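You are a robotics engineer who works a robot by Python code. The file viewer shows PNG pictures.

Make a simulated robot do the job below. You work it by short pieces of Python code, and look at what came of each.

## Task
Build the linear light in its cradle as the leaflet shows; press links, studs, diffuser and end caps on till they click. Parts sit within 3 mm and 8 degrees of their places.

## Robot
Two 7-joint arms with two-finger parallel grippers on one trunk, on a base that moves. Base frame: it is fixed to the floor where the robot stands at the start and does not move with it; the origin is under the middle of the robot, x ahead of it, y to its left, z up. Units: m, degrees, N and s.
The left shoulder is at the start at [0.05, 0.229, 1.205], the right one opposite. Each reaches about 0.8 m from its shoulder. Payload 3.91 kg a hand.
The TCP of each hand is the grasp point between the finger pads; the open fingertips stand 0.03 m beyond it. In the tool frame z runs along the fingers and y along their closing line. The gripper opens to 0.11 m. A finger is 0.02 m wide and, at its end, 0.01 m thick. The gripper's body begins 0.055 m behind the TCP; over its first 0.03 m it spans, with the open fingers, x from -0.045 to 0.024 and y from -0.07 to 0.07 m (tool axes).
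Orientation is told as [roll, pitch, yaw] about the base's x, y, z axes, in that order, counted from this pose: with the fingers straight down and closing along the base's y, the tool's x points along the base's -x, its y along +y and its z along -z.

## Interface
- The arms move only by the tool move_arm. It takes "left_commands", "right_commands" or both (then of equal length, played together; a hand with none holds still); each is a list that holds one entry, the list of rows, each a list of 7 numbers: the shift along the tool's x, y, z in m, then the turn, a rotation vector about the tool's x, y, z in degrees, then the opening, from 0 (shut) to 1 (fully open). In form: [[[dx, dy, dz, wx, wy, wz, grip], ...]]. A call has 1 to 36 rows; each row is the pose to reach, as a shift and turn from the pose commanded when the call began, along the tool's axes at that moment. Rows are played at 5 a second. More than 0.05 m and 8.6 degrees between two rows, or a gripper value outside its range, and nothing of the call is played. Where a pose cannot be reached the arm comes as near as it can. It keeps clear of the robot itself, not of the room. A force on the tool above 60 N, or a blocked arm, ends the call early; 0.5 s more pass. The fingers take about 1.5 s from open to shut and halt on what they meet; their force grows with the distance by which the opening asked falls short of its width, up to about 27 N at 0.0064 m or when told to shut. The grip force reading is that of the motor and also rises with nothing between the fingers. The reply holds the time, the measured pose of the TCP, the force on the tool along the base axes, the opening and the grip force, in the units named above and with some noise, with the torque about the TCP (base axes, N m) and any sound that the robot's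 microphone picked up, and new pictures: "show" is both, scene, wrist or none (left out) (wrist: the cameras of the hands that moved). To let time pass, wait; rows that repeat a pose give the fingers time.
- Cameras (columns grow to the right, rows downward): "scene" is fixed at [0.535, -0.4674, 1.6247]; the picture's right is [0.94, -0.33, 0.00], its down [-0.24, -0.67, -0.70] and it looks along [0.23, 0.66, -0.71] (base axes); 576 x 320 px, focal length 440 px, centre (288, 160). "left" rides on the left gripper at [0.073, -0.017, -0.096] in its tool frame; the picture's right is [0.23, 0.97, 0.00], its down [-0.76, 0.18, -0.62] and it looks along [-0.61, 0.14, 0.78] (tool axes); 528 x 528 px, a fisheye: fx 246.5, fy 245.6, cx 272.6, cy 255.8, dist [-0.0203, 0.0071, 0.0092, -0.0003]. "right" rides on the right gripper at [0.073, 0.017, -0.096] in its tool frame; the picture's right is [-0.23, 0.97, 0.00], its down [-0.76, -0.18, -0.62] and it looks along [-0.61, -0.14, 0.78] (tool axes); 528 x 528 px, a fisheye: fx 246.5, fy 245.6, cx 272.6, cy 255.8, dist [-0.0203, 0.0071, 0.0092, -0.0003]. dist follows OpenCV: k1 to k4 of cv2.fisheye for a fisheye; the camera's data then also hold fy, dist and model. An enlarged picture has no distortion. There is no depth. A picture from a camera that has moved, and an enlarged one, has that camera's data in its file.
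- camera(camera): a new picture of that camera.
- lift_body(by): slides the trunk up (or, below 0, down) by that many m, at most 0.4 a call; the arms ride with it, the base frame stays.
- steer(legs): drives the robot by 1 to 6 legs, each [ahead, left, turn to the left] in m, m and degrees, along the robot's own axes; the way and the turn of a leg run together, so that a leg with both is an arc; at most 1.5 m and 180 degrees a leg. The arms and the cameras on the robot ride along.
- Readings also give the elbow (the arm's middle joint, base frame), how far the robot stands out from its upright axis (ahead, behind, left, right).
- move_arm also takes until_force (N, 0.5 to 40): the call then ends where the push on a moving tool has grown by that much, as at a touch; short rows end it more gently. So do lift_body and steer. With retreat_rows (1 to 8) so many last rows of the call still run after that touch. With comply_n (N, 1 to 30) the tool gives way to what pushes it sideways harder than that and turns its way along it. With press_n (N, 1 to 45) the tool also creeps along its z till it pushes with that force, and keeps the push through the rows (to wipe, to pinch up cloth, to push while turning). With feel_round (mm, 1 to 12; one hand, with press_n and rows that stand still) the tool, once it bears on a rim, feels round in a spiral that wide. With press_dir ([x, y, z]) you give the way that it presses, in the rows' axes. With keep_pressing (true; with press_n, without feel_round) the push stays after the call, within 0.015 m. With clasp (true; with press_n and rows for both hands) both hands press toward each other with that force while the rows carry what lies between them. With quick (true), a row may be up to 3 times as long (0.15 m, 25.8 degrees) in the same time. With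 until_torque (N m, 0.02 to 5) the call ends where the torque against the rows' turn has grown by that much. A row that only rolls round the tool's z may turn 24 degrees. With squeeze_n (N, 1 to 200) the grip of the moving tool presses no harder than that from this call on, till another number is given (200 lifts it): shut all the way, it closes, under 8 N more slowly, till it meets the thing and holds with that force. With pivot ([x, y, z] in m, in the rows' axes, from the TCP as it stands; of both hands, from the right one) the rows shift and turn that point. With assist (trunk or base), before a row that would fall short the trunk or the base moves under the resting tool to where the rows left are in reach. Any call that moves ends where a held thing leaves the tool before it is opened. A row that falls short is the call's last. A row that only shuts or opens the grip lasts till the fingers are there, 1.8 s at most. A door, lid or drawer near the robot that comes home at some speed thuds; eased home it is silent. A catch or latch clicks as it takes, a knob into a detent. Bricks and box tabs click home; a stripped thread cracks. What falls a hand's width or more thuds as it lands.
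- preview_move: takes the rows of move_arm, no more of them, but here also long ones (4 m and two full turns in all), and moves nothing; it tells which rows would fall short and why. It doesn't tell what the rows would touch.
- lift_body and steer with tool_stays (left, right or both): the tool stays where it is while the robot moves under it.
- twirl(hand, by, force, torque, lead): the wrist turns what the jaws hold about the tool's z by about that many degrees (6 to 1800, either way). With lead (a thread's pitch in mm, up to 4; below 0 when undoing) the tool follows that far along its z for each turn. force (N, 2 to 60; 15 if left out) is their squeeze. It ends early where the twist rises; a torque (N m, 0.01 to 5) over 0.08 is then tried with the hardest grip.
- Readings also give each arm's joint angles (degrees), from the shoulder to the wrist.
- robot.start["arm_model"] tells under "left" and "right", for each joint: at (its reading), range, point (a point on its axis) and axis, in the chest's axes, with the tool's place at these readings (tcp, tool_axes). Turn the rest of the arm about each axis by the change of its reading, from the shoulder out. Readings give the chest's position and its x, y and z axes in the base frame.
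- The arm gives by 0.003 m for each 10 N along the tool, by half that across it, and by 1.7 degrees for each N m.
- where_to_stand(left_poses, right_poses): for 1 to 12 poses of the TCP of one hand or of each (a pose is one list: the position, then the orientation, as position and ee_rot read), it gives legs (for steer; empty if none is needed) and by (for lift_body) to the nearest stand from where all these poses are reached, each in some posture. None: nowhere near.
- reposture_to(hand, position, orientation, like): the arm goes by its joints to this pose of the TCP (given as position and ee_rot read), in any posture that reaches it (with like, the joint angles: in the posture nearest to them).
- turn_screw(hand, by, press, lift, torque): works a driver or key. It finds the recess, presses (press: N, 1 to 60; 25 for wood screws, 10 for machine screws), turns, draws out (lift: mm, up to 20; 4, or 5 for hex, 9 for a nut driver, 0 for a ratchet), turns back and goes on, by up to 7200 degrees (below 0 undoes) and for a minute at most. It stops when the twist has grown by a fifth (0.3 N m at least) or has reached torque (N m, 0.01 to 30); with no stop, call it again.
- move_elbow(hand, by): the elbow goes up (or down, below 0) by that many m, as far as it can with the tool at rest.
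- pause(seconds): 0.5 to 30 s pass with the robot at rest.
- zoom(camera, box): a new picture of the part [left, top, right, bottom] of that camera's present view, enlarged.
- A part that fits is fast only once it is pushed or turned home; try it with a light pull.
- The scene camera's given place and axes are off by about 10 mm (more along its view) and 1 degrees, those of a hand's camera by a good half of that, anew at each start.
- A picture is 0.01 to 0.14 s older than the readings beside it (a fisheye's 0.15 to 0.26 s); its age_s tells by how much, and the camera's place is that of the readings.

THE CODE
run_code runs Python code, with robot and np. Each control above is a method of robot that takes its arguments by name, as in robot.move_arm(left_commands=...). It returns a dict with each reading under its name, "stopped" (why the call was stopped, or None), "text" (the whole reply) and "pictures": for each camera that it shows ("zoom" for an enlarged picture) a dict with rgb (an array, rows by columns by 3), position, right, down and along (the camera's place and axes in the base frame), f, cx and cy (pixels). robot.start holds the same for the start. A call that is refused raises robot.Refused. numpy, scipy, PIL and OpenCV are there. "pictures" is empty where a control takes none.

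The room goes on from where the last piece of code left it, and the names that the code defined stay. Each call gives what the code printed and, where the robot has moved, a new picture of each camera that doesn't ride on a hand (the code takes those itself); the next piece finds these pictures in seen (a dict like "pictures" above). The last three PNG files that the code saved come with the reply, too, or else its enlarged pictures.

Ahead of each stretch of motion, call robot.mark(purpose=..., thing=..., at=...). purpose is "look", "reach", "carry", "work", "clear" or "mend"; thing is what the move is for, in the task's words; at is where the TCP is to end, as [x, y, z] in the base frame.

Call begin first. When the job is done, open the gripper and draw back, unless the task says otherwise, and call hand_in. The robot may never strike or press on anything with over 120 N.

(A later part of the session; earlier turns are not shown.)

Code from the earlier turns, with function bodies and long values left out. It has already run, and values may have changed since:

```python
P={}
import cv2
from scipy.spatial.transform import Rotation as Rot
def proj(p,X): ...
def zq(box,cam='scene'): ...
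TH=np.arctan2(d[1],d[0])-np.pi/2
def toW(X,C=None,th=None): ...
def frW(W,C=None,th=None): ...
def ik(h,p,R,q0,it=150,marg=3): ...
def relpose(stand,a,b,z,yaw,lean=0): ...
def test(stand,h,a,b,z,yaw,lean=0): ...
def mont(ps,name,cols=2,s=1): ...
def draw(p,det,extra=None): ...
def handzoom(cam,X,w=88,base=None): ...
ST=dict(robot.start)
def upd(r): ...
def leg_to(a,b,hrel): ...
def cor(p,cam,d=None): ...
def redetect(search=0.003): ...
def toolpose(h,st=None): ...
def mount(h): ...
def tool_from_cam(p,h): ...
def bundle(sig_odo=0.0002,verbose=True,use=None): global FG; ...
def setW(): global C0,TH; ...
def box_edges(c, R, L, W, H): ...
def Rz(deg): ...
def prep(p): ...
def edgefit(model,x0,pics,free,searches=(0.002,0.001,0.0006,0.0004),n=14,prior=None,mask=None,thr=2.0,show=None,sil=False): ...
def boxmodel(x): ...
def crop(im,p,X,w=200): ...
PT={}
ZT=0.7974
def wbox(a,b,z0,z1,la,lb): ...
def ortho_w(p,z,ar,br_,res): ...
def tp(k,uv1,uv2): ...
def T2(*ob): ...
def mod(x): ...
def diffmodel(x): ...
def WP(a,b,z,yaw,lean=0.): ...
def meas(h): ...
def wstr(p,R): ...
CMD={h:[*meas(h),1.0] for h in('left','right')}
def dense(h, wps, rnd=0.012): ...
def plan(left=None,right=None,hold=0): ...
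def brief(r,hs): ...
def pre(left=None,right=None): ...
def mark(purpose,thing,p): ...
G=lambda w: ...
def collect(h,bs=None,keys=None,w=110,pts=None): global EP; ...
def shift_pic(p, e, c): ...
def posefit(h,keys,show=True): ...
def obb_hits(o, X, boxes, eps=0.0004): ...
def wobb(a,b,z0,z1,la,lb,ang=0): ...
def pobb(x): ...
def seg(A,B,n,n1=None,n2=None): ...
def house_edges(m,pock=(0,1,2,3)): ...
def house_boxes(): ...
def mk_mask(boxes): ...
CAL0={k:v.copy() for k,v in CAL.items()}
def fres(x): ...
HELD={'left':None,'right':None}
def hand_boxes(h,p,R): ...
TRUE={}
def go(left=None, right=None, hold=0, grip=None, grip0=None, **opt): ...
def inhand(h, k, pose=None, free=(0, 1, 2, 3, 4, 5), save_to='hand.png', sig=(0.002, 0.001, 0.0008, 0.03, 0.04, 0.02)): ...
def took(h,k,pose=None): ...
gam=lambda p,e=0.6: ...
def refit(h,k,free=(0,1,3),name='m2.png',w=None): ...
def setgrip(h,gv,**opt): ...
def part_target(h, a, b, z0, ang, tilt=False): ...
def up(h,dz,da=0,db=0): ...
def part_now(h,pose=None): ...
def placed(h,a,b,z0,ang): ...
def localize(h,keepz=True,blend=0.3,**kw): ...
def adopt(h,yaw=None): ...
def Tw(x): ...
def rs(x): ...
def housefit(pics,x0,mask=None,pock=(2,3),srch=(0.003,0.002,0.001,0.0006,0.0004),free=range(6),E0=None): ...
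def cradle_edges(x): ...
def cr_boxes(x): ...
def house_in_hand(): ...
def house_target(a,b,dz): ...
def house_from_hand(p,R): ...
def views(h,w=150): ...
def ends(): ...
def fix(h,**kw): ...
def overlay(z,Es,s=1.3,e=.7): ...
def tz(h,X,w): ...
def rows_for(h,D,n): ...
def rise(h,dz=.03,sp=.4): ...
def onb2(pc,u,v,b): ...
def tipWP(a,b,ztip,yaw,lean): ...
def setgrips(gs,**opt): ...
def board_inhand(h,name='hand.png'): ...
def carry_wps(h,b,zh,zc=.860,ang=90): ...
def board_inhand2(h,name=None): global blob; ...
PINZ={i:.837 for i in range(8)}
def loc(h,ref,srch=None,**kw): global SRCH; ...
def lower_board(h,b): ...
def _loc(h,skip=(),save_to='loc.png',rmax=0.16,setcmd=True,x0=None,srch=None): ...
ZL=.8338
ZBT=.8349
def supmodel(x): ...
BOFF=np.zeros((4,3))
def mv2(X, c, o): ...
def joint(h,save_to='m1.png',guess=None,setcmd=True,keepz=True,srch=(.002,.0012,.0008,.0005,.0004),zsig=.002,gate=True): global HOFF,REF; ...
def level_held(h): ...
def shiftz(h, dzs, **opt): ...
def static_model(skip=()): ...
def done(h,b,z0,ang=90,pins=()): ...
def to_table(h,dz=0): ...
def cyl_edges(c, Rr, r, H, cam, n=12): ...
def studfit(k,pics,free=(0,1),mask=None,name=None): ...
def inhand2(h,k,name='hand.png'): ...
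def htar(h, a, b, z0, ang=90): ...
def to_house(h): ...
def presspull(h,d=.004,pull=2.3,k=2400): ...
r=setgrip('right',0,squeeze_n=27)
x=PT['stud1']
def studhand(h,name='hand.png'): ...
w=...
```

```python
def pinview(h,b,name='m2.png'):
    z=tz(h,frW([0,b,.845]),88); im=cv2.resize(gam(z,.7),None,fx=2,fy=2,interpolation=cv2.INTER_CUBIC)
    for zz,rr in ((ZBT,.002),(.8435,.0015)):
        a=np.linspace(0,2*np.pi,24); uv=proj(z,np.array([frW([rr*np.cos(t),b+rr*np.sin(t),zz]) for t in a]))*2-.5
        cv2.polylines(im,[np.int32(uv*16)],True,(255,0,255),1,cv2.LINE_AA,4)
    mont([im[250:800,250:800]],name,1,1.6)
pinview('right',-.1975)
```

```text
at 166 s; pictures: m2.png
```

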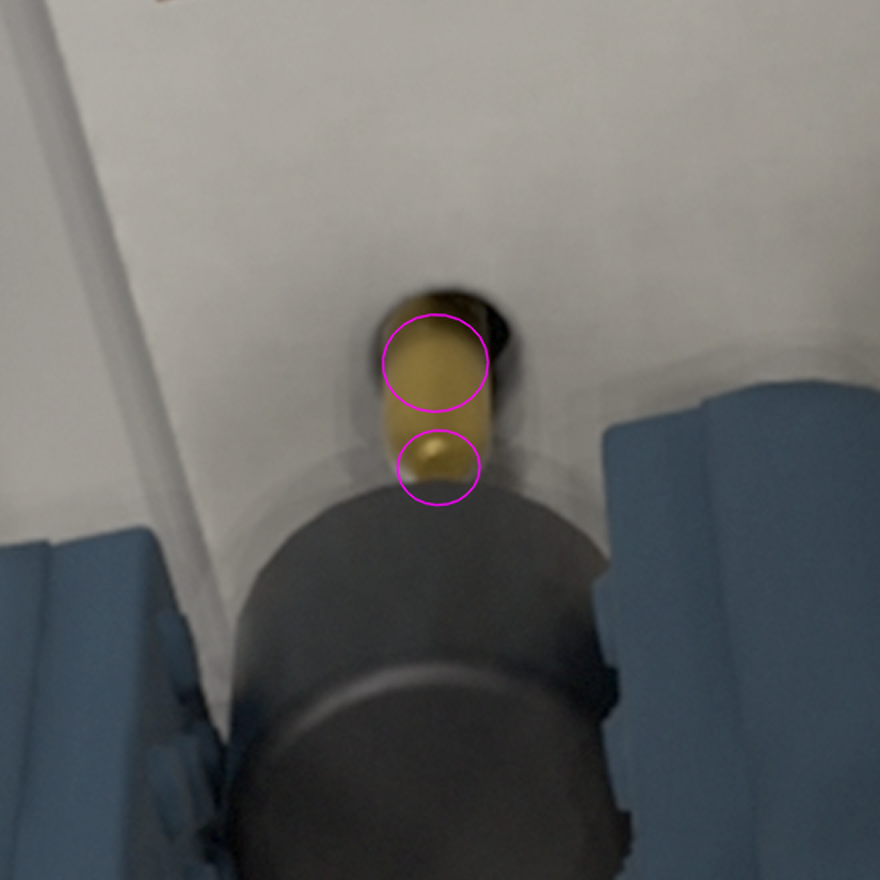

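```python
w=[(*part_target('right',0,-.1975,.8455,0),0,.08),(*part_target('right',0,-.1975,ZBT-.001,0),0,.08)]
mark('work','black stud',w[-1][0]); r=go(right=w,until_force=7); print(r.get('heard'))
```

```text
right F(a,b,z) [-0.5 -1.5  2.1] T [-0.04, 0.01, 0.03] open 0.0132 grip 27.0 q [64.0, 58.8, -95.5, 132.9, -119.2, 79.5, -90.8]
t 168.4 stopped None ["right joints allow a turn about the tool's z of: [290.0, -80.0]", 'heard: snap'] chest z 1.2046
   right est a -1.14 b -197.00 z 871.97 rpy 0.13 0.01 -0.07 | off aim mm [-1.04  0.32  2.82] rows 10
snap
at 168 s; pictures: scene
```

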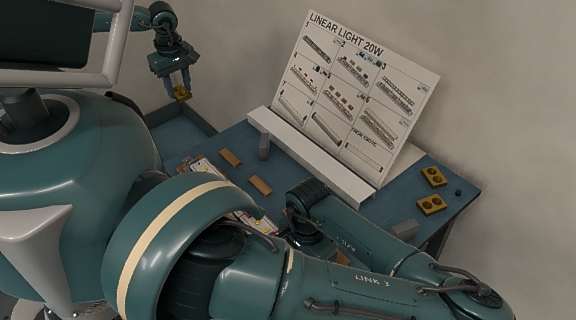

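```python
def presspull(h,d=.004,pull=1.5,k=2400):
    r=shiftz(h,[-d/2,-d,-d,-d]); F=r[h+'_mean force']; print('press',F, r.get('heard'))
    dz=(F[2]+pull)/k
    r=shiftz(h,[dz*.6,dz,dz,dz]); print('pull',r[h+'_mean force'],r.get('heard')); return r
r=presspull('right')
```

```text
right F(a,b,z) [ 0.2 -3.3 11.5] T [-0.06, -0.02, 0.02] open 0.0132 grip 26.0 q [63.9, 58.8, -95.5, 132.9, -119.3, 79.5, -90.9]
t 169.2 stopped None ["right joints allow a turn about the tool's z of: [290.0, -90.0]"] chest z 1.2047
press [-0.02, -2.21, 10.51] None
right F(a,b,z) [-0.6 -0.3  0.1] T [-0.04, 0.03, 0.02] open 0.0132 grip 27.2 q [64.0, 58.5, -95.4, 132.7, -119.0, 79.8, -90.8]
t 170.1 stopped None ["right joints allow a turn about the tool's z of: [290.0, -80.0]"] chest z 1.2045
pull [0.04, -1.72, 0.37] None
at 170 s; pictures: scene
```

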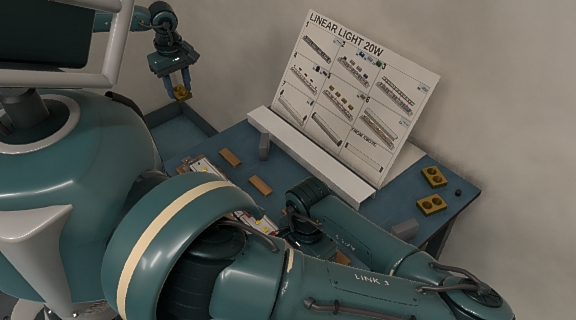

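```python
r=shiftz('right',[.001,.001,.001]); print(r['right_mean force'],r.get('heard'))
PINZ.pop(7,None); g=part_target('right',0,-.1975,ZBT,0)
joint('right',setcmd=False,guess=g,save_to=None); studhand('right'); part_now('right')
```

```text
right F(a,b,z) [-0.3 -1.3 -2. ] T [-0.04, -0.02, 0.0] open 0.0132 grip 26.6 q [64.0, 58.6, -95.4, 132.8, -119.0, 79.7, -90.8]
t 170.8 stopped None ["right joints allow a turn about the tool's z of: [290.0, -80.0]"] chest z 1.2045
[0.12, -0.22, -2.32] None
right in housing frame a 0.23 b -197.41 z 869.37 rpy 0.36 0.11 -0.11 | vs guess [ 0.33 -0.09 -0.78] n 313 0.95 0.05 housing [-0.07 -0.24] 0.02
   boards [[0.0, 0.0, 0.0], [0.0, -0.0, -0.0], [0.24, -0.14, -0.09], [-0.54, 0.8, 0.26]] pts [('led', -66, [-0.4, 0.1]), ('led', -144, [-0.1, 0.0])]
stud1 in hand [-0.07 -0.27 29.07] moved [ 0.03 -0.09  0.  ] 33 1.0 0.078
   stud1 bottom centre [   0.24 -197.46  834.12] roll,pitch,yaw [ 0.36  0.11 -0.  ]
at 171 s; pictures: scene, hand.png
```

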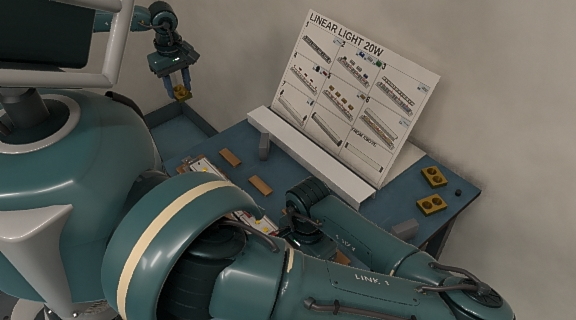

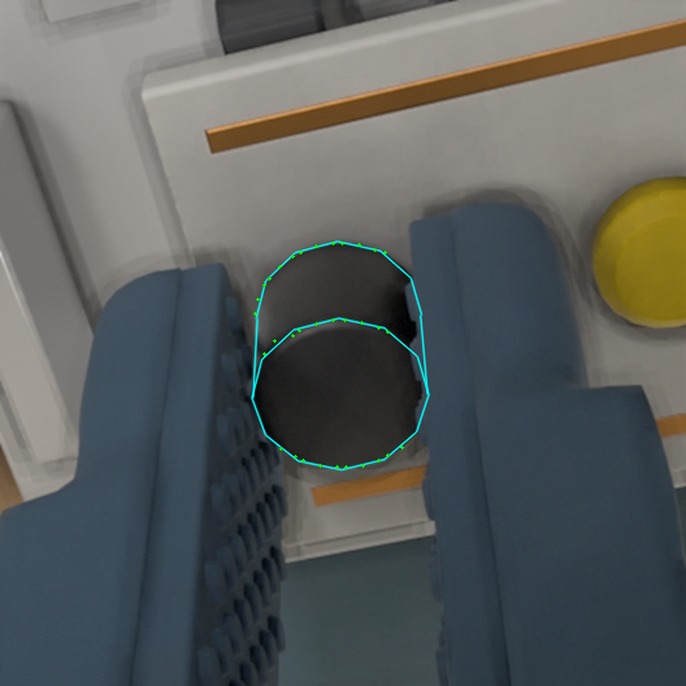

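```python
mark('clear','black stud',up('right',.03)[0])
r=shiftz('right',[-.0012]); r=setgrip('right',G(.0175)); print(r.get('heard'))
done('right',-.1975,ZBT,0,pins=(7,))
x_,y_,hd=ST['robot x, y, heading']; print(toW(np.array([x_,y_,0])),hd-np.degrees(TH), toW(np.array(ST['chest position'])))
print(robot.where_to_stand(right_poses=[[*WP(.433,-.269,.834,-90)[0],0,0,-90+20]])['text'])
```

```text
right F(a,b,z) [ 0.6 -0.4 -1.7] T [0.05, -0.02, 0.02] open 0.0132 grip 27.4 q [63.9, 58.6, -95.4, 132.7, -119.1, 79.7, -90.8]
t 171.3 stopped None ["right joints allow a turn about the tool's z of: [290.0, -80.0]"] chest z 1.2046
right F(a,b,z) [0.3 0.5 0.7] T [0.0, -0.01, -0.02] open 0.0174 grip 0.0 q [64.0, 58.6, -95.4, 132.7, -119.0, 79.6, -90.9]
t 171.8 stopped None ["right joints allow a turn about the tool's z of: [290.0, -80.0]"] chest z 1.2046
None
[-0.3253 -0.0582  0.    ] 11.157124822439066 [-0.3257 -0.0562  1.2046]
legs: [[0.0, -0.15, 0.0], [0.0, 0.0, 60.0]]
by: -0.2
at 172 s; pictures: scene
```

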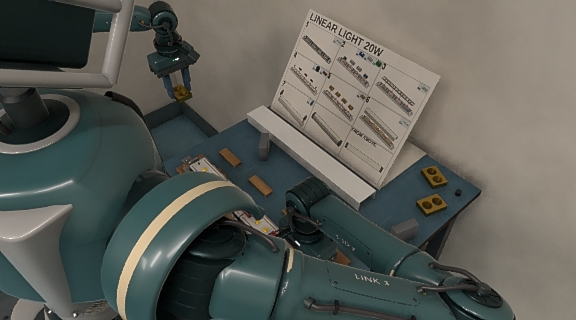

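```python
p=robot.camera(camera='right')['pictures']['right']; pl=robot.camera(camera='left')['pictures']['left']
mont([gam(p,.6),gam(pl,.6)],'m1.png',2,1.5)
z=zq([230,190,460,320]); mont([gam(z,.5)],'m2.png',1,2)
```

```text
at 172 s; pictures: m1.png, m2.png
```

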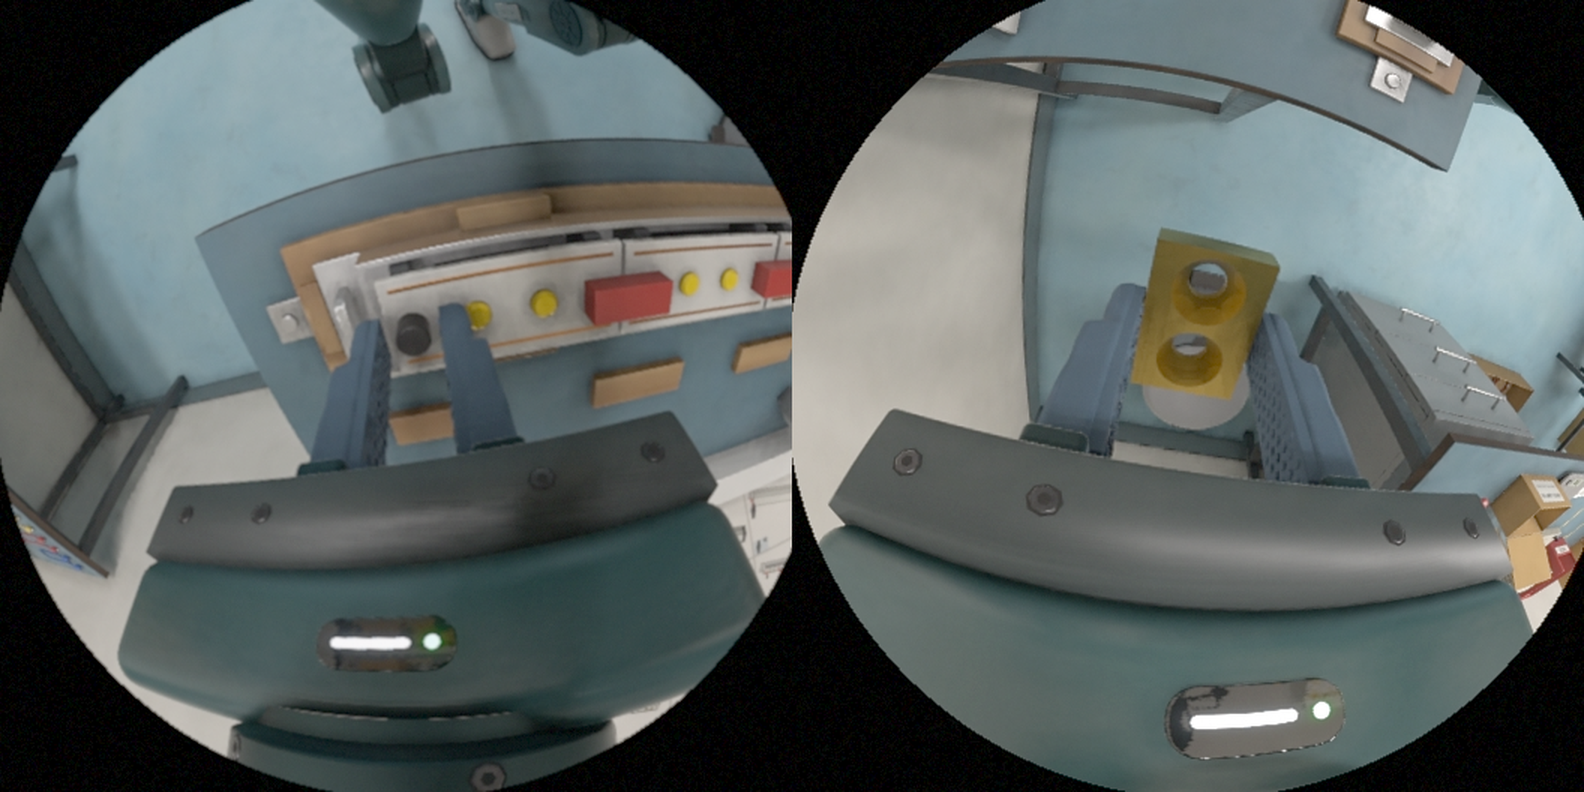

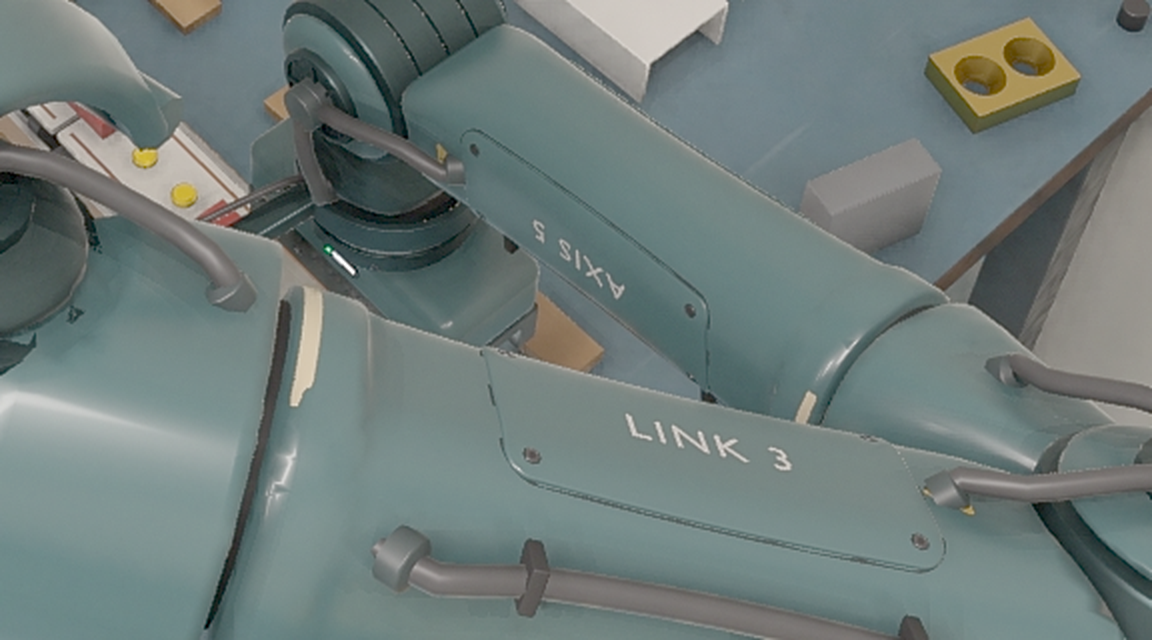

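```python
def ray_fish(p,u,v):
    xy=cv2.fisheye.undistortPoints(np.array([[[u,v]]],float),np.array([[p['f'],0,p['cx']],[0,p['fy'],p['cy']],[0,0,1]]),np.array(p['dist'],float))[0,0]
    d=xy[0]*p['right']+xy[1]*p['down']+p['along']; return d/np.linalg.norm(d)
def onz(p,u,v,z):
    d=ray_fish(p,u,v); return toW(p['position']+d*(z-p['position'][2])/d[2])
print('near-left foot',onz(pl,290.7,78,0),'far-left',onz(pl,(1052-792)/1.5,95/1.5,0))
print('right toe',onz(p,503/1.5,58/1.5,0.02), 'knee z.45',onz(p,410/1.5,105/1.5,.45),'z.3',onz(p,410/1.5,105/1.5,.3))
import itertools,time
T_R=[('stud2',.433,-.269,.834),('ref4',.430,-.200,.835),('ref3',.3525,-.250,.835),('pin0',0,.1975,.895),('bay2',0,.0525,.895),('bay3',0,-.0525,.895),('bay4',0,-.1575,.895),('ref2',.166,-.155,.87),('cap2',.231,-.262,.9),('tabR',0,-.228,.92)]
def reach(stand,h,a,b,z,yaws):
    return [yw for yw in yaws if test(stand,h,a,b,z,yw)[1]<.001]
t0=time.time()
for stand in [(-.315,-.17,35,1.15),(-.29,-.17,25,1.15),(-.28,-.15,15,1.13),(-.27,-.12,15,1.12)]:
    print(stand,{n:reach(stand,'right',a,b,z,(0,-90,-180)) for n,a,b,z in T_R})
print(time.time()-t0)
```

```text
near-left foot [0.045 0.255 0.   ] far-left [0.5201 0.2586 0.    ]
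right toe [-0.2434  0.0887  0.02  ] knee z.45 [-0.1197 -0.1664  0.45  ] z.3 [-0.133  -0.1629  0.3   ]
code12:29: RuntimeWarning: divide by zero encountered in scalar divide
  dq=np.degrees(dq); dq*=min(1,15/np.abs(dq).max()); q=np.clip(q+dq,lo,hi)
(-0.315, -0.17, 35, 1.15) {'stud2': [0, -90, -180], 'ref4': [0, -90, -180], 'ref3': [0, -90, -180], 'pin0': [0, -90, -180], 'bay2': [0, -90, -180], 'bay3': [0, -90, -180], 'bay4': [], 'ref2': [0, -90, -180], 'cap2': [0, -90, -180], 'tabR': []}
(-0.29, -0.17, 25, 1.15) {'stud2': [0, -90, -180], 'ref4': [0, -90, -180], 'ref3': [0, -90, -180], 'pin0': [], 'bay2': [0, -90, -180], 'bay3': [0, -90, -180], 'bay4': [0, -90, -180], 'ref2': [0, -90, -180], 'cap2': [0, -90, -180], 'tabR': []}
(-0.28, -0.15, 15, 1.13) {'stud2': [], 'ref4': [], 'ref3': [0, -90, -180], 'pin0': [], 'bay2': [0, -90, -180], 'bay3': [0, -90, -180], 'bay4': [0, -90, -180], 'ref2': [0, -90, -180], 'cap2': [0, -90, -180], 'tabR': []}
(-0.27, -0.12, 15, 1.12) {'stud2': [0, -90, -180], 'ref4': [], 'ref3': [0, -90, -180], 'pin0': [], 'bay2': [0, -90, -180], 'bay3': [0, -90, -180], 'bay4': [], 'ref2': [0, -90, -180], 'cap2': [0, -90, -180], 'tabR': []}
10.616974592208862
at 172 s; pictures: none, as the robot has not moved
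```

```python
z=zq([370,100,500,230]); zc=cor(z,'scene',CAL0['scene']); im=gam(z,.7)
def ln(im,z,A,B,c=(255,0,255)):
    uv=proj(z,np.array([frW(A),frW(B)])); cv2.line(im,tuple(np.int32(uv[0])),tuple(np.int32(uv[1])),c,1,cv2.LINE_AA)
im=np.ascontiguousarray(im)
for a_ in (.48,.50,.52,.54): ln(im,zc,[a_,-.33,ZT],[a_,-.05,ZT])
ln(im,zc,[.302,-.131,.8],[.302+.56*.26,-.131,1.06],(0,255,0))
mont([im],'m1.png',1,2.2)
print(z['rgb'].shape)
```

```text
(320, 576, 3)
at 172 s; pictures: m1.png
```

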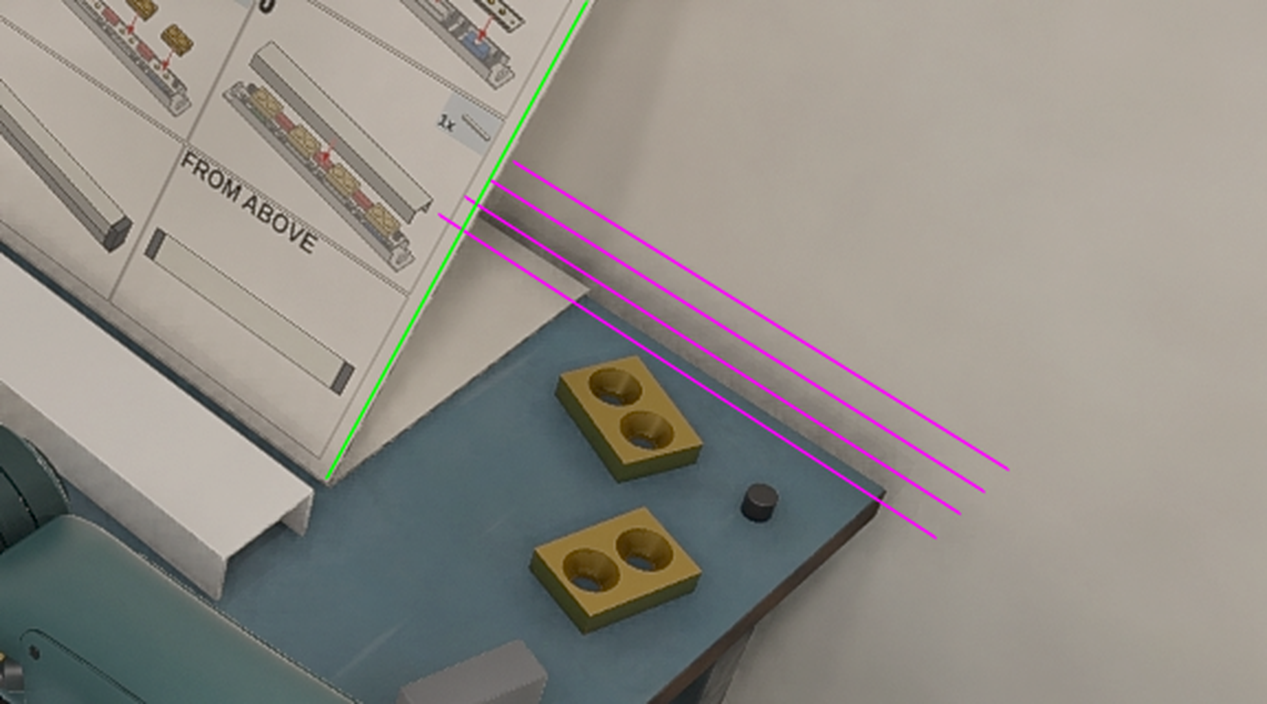

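```python
pl=robot.camera(camera='left')['pictures']['left']; plc=cor(pl,'left')
z=cor(robot.zoom(camera='left',box=[110,30,310,230])['pictures']['zoom'],'left'); im=np.ascontiguousarray(gam(z,.6))
for a_,c in ((.50,(255,0,0)),(.52,(0,255,0)),(.54,(0,0,255)),(.56,(255,0,255))):
    ln(im,z,[a_,.2,0],[a_,.8,0],c)
mont([im],'m1.png',1,2)
```

```text
at 172 s; pictures: m1.png
```

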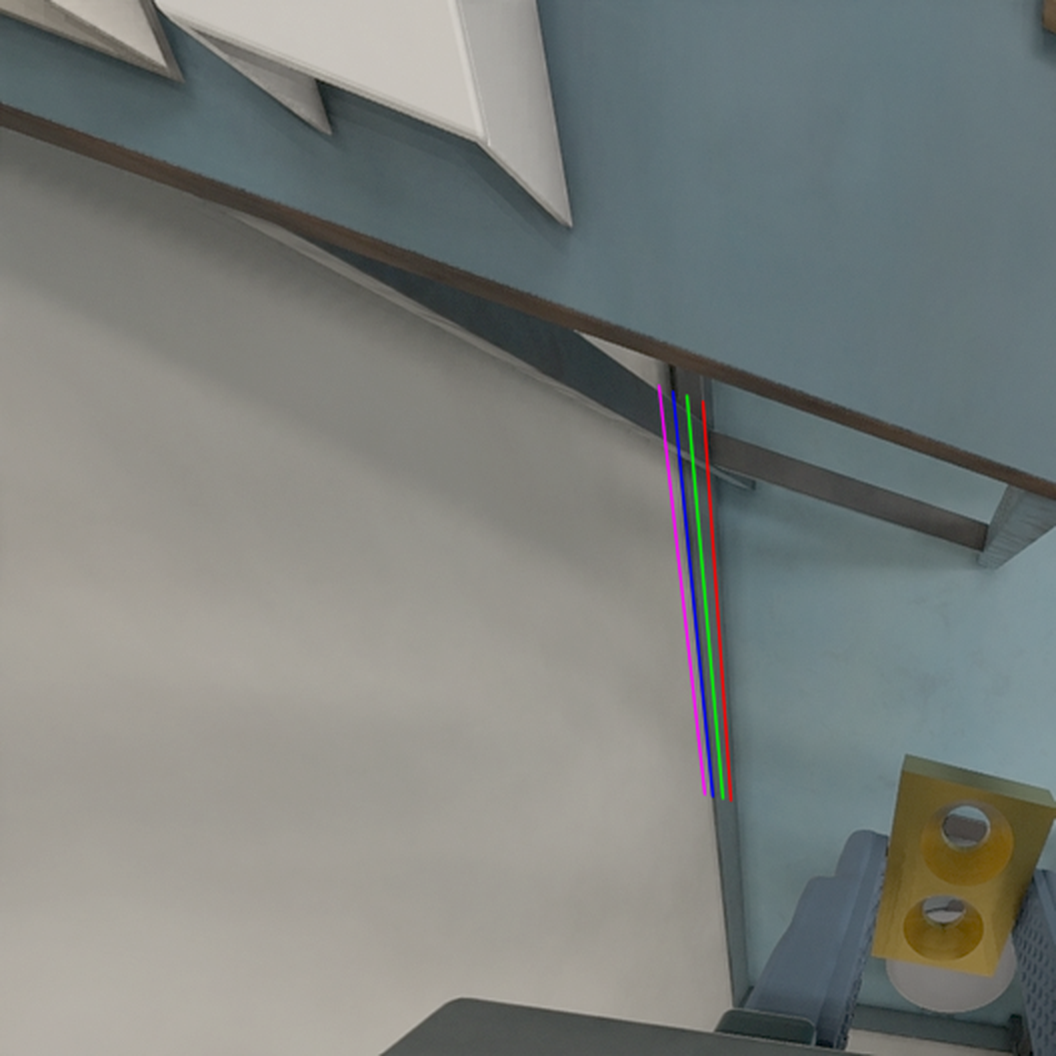

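```python
import warnings; warnings.filterwarnings('ignore')
def chain(stand,h,poses,q0):
    out=[]; q=np.array(q0,float); prev=None
    for n,a,b,z,yw in poses:
        cur=np.array([a,b,z,yw])
        for t in (np.linspace(0,1,7)[1:] if prev is not None else [1]):
            v=cur if prev is None else prev+(cur-prev)*t
            p,R=relpose(stand,*v); q,e,el=ik(h,p,R,q,it=60,marg=1)
        prev=cur; out.append((n,q.round(0).astype(int).tolist(),round(e*1e3,1)))
    return out
poses=[('start',.04,-.17,.92,24),('stud2',.433,-.269,.834,0),('pin0',0,.1975,.895,0),('pin0d',0,.1975,.87,0),('ref4',.43,-.2,.835,66.3),('bay2',0,.0525,.89,90),('ref3',.3525,-.25,.835,-17),('bay3',0,-.0525,.89,90),('ref2',.166,-.155,.835,-14.7)]
for stand in [(-.315,-.17,35,1.205),(-.315,-.17,35,1.15),(-.30,-.16,35,1.17),(-.30,-.15,40,1.17),(-.29,-.14,35,1.205),(-.29,-.14,42,1.205)]:
    print(stand)
    for o in chain(stand,'right',poses,ST['right_joint angles']): print('   ',o)
```

```text
(-0.315, -0.17, 35, 1.205)
    ('start', [70, 61, -91, 137, -111, 84, -92], np.float64(0.1))
    ('stud2', [69, 39, -85, 22, -88, 72, -162], np.float64(0.3))
    ('pin0', [75, -11, -91, 56, -103, 83, -77], np.float64(0.0))
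    ('pin0d', [73, -12, -93, 53, -104, 81, -78], np.float64(0.0))
    ('ref4', [94, 52, -128, 70, -98, 52, -171], np.float64(150.4))
    ('bay2', [88, 12, -111, 99, -95, 69, -147], np.float64(0.1))
    ('ref3', [82, 55, -114, 66, -82, 61, -118], np.float64(0.0))
    ('bay3', [90, 29, -116, 121, -104, 68, -140], np.float64(0.1))
    ('ref2', [82, 55, -114, 106, -105, 62, -74], np.float64(0.0))
(-0.315, -0.17, 35, 1.15)
    ('start', [77, 62, -86, 140, -100, 90, -91], np.float64(0.0))
    ('stud2', [74, 46, -84, 36, -92, 78, -155], np.float64(0.0))
    ('pin0', [80, -10, -88, 60, -101, 88, -75], np.float64(0.0))
    ('pin0d', [78, -11, -89, 58, -102, 86, -76], np.float64(0.0))
    ('ref4', [105, 50, -139, 74, -89, 53, -171], np.float64(128.7))
    ('bay2', [92, 15, -105, 103, -91, 76, -147], np.float64(0.1))
    ('ref3', [87, 59, -110, 72, -84, 68, -116], np.float64(0.3))
    ('bay3', [93, 31, -108, 125, -97, 75, -141], np.float64(0.1))
    ('ref2', [87, 58, -110, 112, -100, 69, -75], np.float64(0.0))
(-0.3, -0.16, 35, 1.17)
    ('start', [73, 63, -88, 143, -105, 88, -89], np.float64(0.0))
    ('stud2', [72, 50, -86, 43, -91, 75, -152], np.float64(0.1))
    ('pin0', [78, -9, -89, 64, -102, 87, -72], np.float64(0.0))
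    ('pin0d', [75, -10, -91, 62, -104, 85, -73], np.float64(0.0))
    ('ref4', [109, 51, -146, 75, -88, 50, -171], np.float64(147.3))
    ('bay2', [99, 11, -116, 105, -88, 65, -143], np.float64(0.2))
    ('ref3', [96, 58, -129, 76, -77, 59, -116], np.float64(0.0))
    ('bay3', [103, 26, -122, 127, -97, 62, -135], np.float64(0.2))
    ('ref2', [98, 55, -129, 114, -100, 59, -70], np.float64(0.0))
(-0.3, -0.15, 40, 1.17)
    ('start', [63, 70, -78, 143, -105, 89, -92], np.float64(21.5))
    ('stud2', [64, 61, -76, 51, -94, 75, -150], np.float64(0.1))
    ('pin0', [72, 0, -82, 74, -109, 92, -67], np.float64(0.0))
    ('pin0d', [70, -1, -84, 72, -111, 90, -68], np.float64(0.0))
    ('ref4', [103, 57, -131, 81, -92, 50, -171], np.float64(140.8))
    ('bay2', [101, 18, -118, 112, -90, 63, -138], np.float64(0.2))
    ('ref3', [101, 68, -133, 81, -79, 58, -115], np.float64(0.0))
    ('bay3', [104, 32, -125, 133, -100, 62, -131], np.float64(0.2))
    ('ref2', [100, 65, -132, 119, -103, 59, -69], np.float64(0.0))
(-0.29, -0.14, 35, 1.205)
    ('start', [65, 65, -90, 143, -114, 85, -90], np.float64(6.0))
    ('stud2', [67, 52, -85, 44, -90, 70, -153], np.float64(0.1))
    ('pin0', [73, -6, -90, 69, -107, 86, -69], np.float64(0.0))
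    ('pin0d', [70, -7, -92, 67, -108, 83, -70], np.float64(0.0))
    ('ref4', [94, 54, -131, 76, -98, 50, -171], np.float64(115.6))
    ('bay2', [96, 11, -120, 108, -94, 61, -139], np.float64(0.2))
    ('ref3', [92, 60, -130, 76, -78, 54, -116], np.float64(0.0))
    ('bay3', [99, 25, -127, 129, -105, 59, -130], np.float64(0.2))
    ('ref2', [92, 57, -129, 114, -106, 56, -68], np.float64(0.0))
(-0.29, -0.14, 42, 1.205)
    ('start', [53, 73, -80, 143, -114, 84, -92], np.float64(27.8))
    ('stud2', [57, 64, -75, 54, -92, 70, -150], np.float64(0.0))
    ('pin0', [67, 3, -82, 78, -114, 91, -65], np.float64(0.0))
    ('pin0d', [65, 3, -84, 76, -115, 89, -66], np.float64(0.0))
    ('ref4', [101, 57, -146, 81, -91, 43, -171], np.float64(90.3))
    ('bay2', [95, 20, -120, 114, -98, 63, -133], np.float64(0.2))
    ('ref3', [94, 72, -131, 82, -82, 54, -114], np.float64(0.0))
    ('bay3', [97, 34, -127, 134, -110, 63, -125], np.float64(0.3))
    ('ref2', [90, 69, -128, 119, -111, 57, -67], np.float64(0.0))
at 172 s; pictures: none, as the robot has not moved
```

```python
z=cor(zq([100,0,290,106]),'scene',CAL0['scene']); im=np.ascontiguousarray(cv2.resize(gam(z,.5),None,fx=2.5,fy=2.5,interpolation=cv2.INTER_CUBIC)); im0=im.copy()
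p,R=CMD['left'][:2]
def poly(im,z,pts,c,s=2.5): cv2.polylines(im,[np.int32((proj(z,np.array(pts))*s)*16)],True,c,1,cv2.LINE_AA,4)
for zz in (-.055,-.085): poly(im,z,[p+R@np.array([x_,y_,zz]) for x_,y_ in((-.045,-.052),(.024,-.052),(.024,.052),(-.045,.052))],(255,0,255))
for zz in (-.135,-.19): poly(im,z,[p+R@np.array([.05*np.cos(t),.05*np.sin(t),zz]) for t in np.linspace(0,6.28,24)],(255,255,0))
poly(im,z,[p+R@np.array([.073+x_,-.017+y_,-.096]) for x_,y_ in((-.02,-.02),(.02,-.02),(.02,.02),(-.02,.02))],(0,255,0))
mont([im],'m1.png',1,1)
z=cor(zq([250,165,400,250]),'scene',CAL0['scene']); im=np.ascontiguousarray(cv2.resize(gam(z,.5),None,fx=2.5,fy=2.5,interpolation=cv2.INTER_CUBIC))
p,R=TRUE['right']
for zz in (-.055,-.085): poly(im,z,[p+R@np.array([x_,y_,zz]) for x_,y_ in((-.045,-.052),(.024,-.052),(.024,.052),(-.045,.052))],(255,0,255))
for zz in (-.135,-.19): poly(im,z,[p+R@np.array([.05*np.cos(t),.05*np.sin(t),zz]) for t in np.linspace(0,6.28,24)],(255,255,0))
mont([im],'m2.png',1,1)
```

```text
at 172 s; pictures: m1.png, m2.png
```

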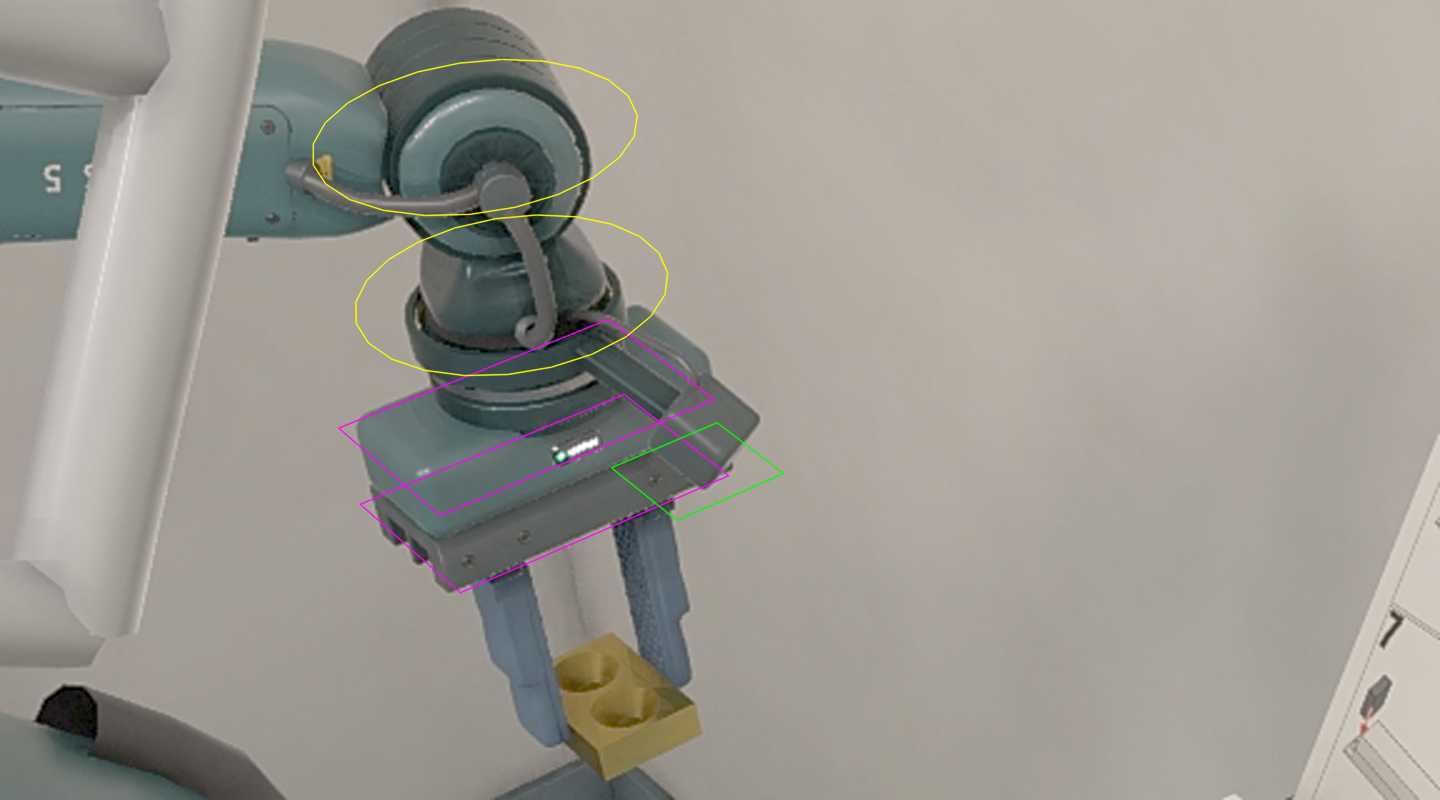

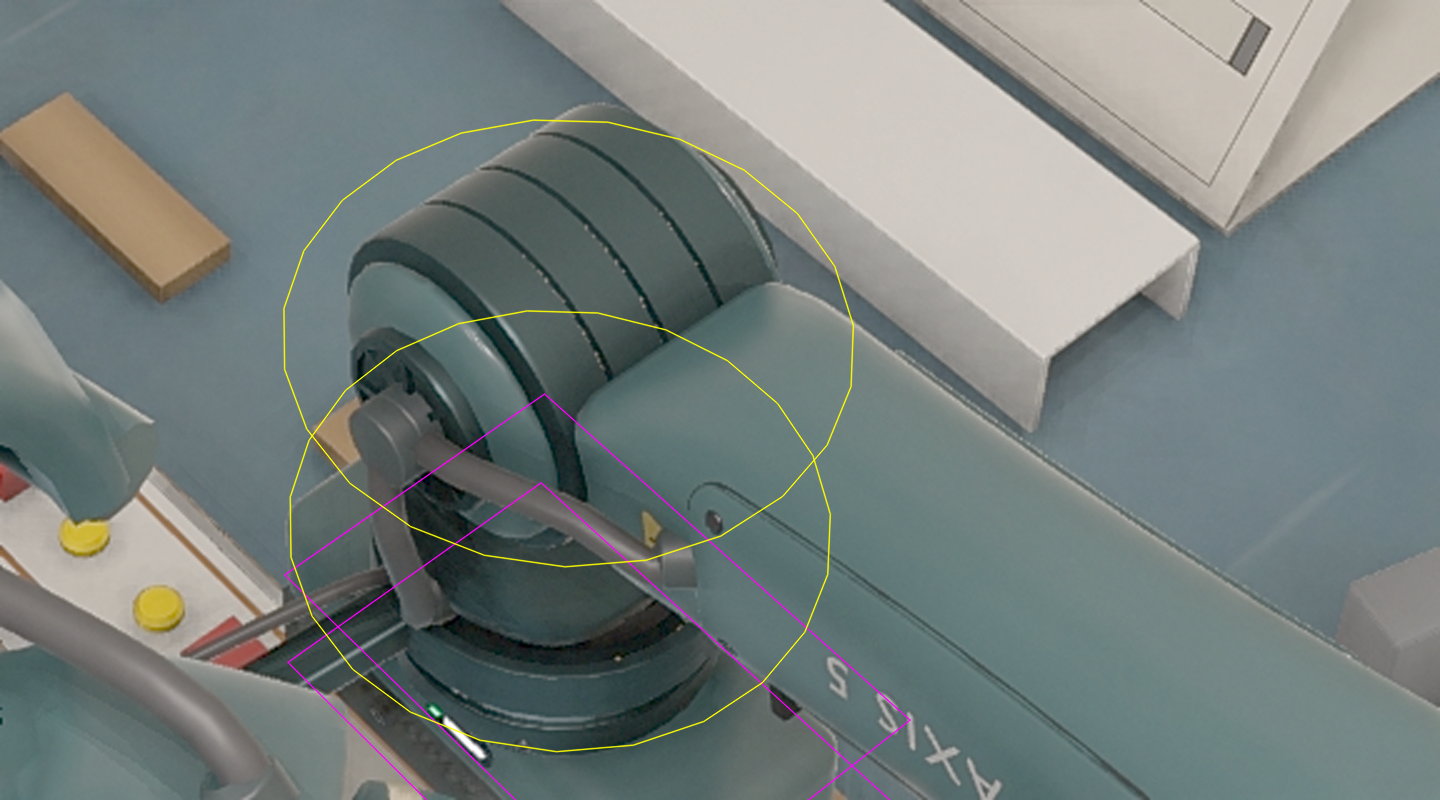

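```python
to_table('right',0)
mark('clear','black stud',up('right',.045)[0]); r=go(right=[(*up('right',.02),G(.0175),.3),(*up('right',.05),G(.0175),.7)]); print(r.get('heard'))
def drive(a,b,hrel):
    x0,y0,h0=ST['robot x, y, heading']; c0=np.array(ST['chest position']); leg=leg_to(a,b,hrel); print('leg',np.round(leg,3))
    before={h:meas(h) for h in CMD}
    r=upd(robot.steer(legs=[leg])); x1,y1,h1=ST['robot x, y, heading']; Rr=Rz(h1-h0)
    print('stopped',r['stopped'],r.get('heard'),'stand',toW(np.array([x1,y1,0])).round(4),round(h1-np.degrees(TH),2),'t',r['t'])
    for h in CMD:
        CMD[h][0]=np.array([x1,y1,0])+Rr@(CMD[h][0]-np.array([x0,y0,0])); CMD[h][1]=Rr@CMD[h][1]
        print(h,'cmd',wstr(*CMD[h][:2]),'| read',wstr(*meas(h)))
    return r
mark('reach','black stud',frW([.433,-.269,.87]))
r=drive(-.303,-.153,35)
```

```text
right F(a,b,z) [-0.  -0.1  0.1] T [-0.02, 0.0, 0.0] open 0.0174 grip 0.1 q [69.2, 60.2, -90.7, 137.3, -110.7, 85.1, -90.2]
t 173.1 stopped None ["right joints allow a turn about the tool's z of: [280.0, -80.0]"] chest z 1.2046
   right est a -1.98 b -197.45 z 921.10 rpy 0.31 0.02 0.08 | off aim mm [-2.21  0.2   1.72] rows 5
None
leg [-0.017 -0.097 23.843]
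stopped None None stand [-0.3041 -0.1503  0.    ] 34.76 t 174.8
left cmd a -116.11 b 431.89 z 930.00 rpy 0.00 0.00 113.60 | read a -114.76 b 431.25 z 931.07 rpy -0.22 0.13 113.13
right cmd a 50.06 b -147.71 z 919.37 rpy 0.36 0.11 23.52 | read a 49.19 b -148.33 z 921.49 rpy -0.06 0.18 23.18
at 175 s; pictures: scene
```

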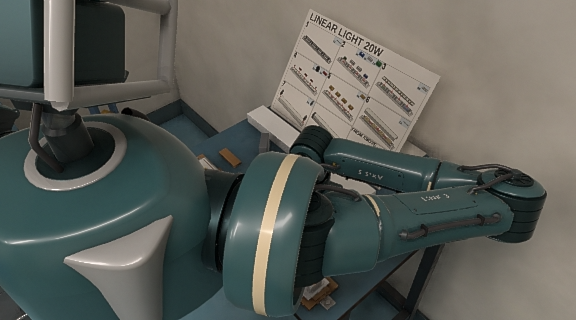

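```python
x=PT['stud2']
w=[(*WP(.27,-.25,.905,5),G(.028)),(*WP(x[0],x[1],.885,0),G(.030),.8),(*WP(x[0],x[1],.857,0),G(.030),.35)]
pre(right=w)
mark('reach','black stud',w[-1][0]); r=go(right=w,hold=2)
loc('right','table',gate=False,setcmd=False); studfit('stud2',[tz('right',frW([x[0],x[1],.803]),88)],name='m2.png')
```

```text
16 every row is in reach
right F(a,b,z) [-0.3  0.1  0.4] T [-0.02, 0.0, -0.04] open 0.0302 grip 0.1 q [70.4, 50.4, -84.9, 42.0, -91.2, 73.9, -153.8]
t 178.5 stopped None ["right joints allow a turn about the tool's z of: [320.0, -10.0]"] chest z 1.2058
   right est a 432.96 b -276.18 z 860.34 rpy 0.11 -0.28 0.11 | off aim mm [-0.32 -7.11  3.34] rows 18
right true a 439.04 b -279.45 z 857.38 rpy 3.26 6.22 0.11 | true-read [ 7.94 -4.71 -4.72] true-cmd [  5.76 -10.38   0.38] n 121 0.9 0.075 pins [] []
stud2 [ 431.57 -269.65  797.4     0.     13.59   13.59   11.48] 40 1.0 0.129
at 179 s; pictures: scene, loc.png, m2.png
```

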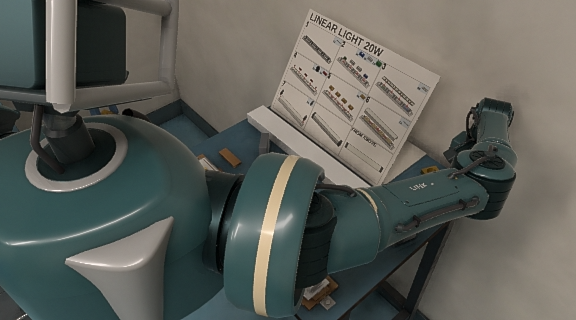

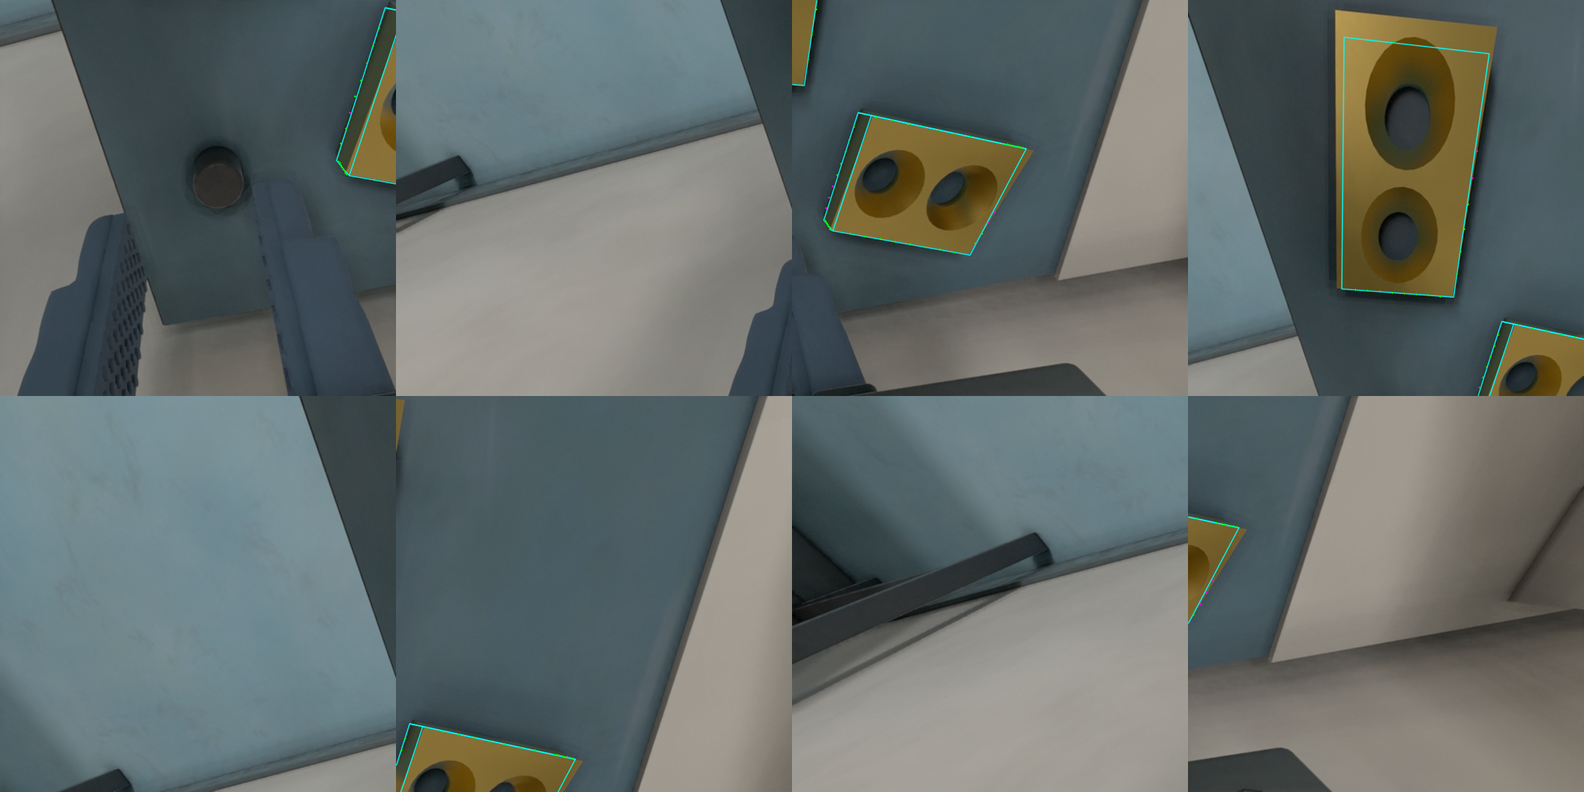

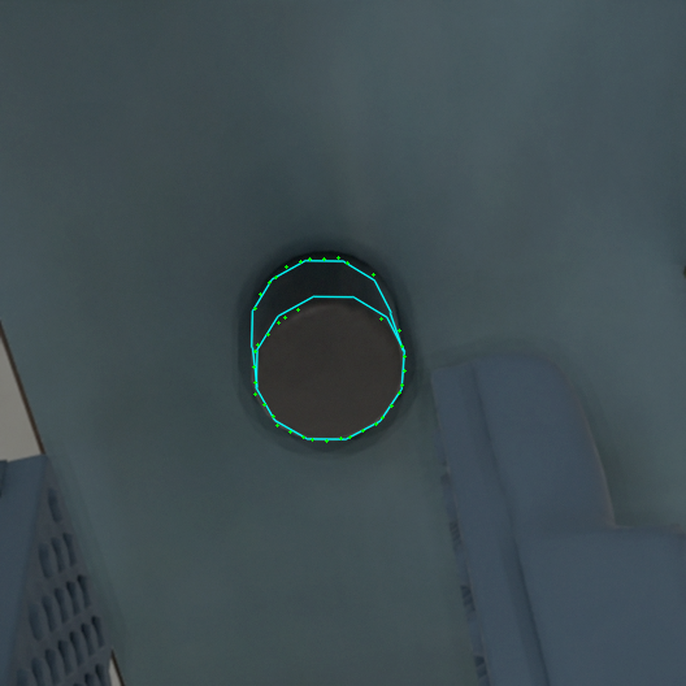

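```python
def meanpose(h,n=8):
    ms=[meas(h) for _ in range(n)]; ps=np.array([m[0] for m in ms]); print('spread mm',(ps.std(0)*1e3).round(2))
    return ps.mean(0),Rot.from_matrix(np.array([m[1] for m in ms])).mean().as_matrix()
gp=meanpose('right'); print(wstr(*gp))
PT['stud2'][:2]=[.4333,-.2691]
loc('right','table',gate=False,setcmd=False,guess=gp)
```

```text
spread mm [0. 0. 0.]
a 431.10 b -274.73 z 862.10 rpy -0.30 -0.16 -0.12
right true a 431.10 b -274.73 z 862.10 rpy -0.30 -0.16 -0.12 | true-read [-0.  0. -0.] true-cmd [-2.18 -5.66  5.1 ] n 71 0.58 0.179 pins [] []
at 179 s; pictures: loc.png
```

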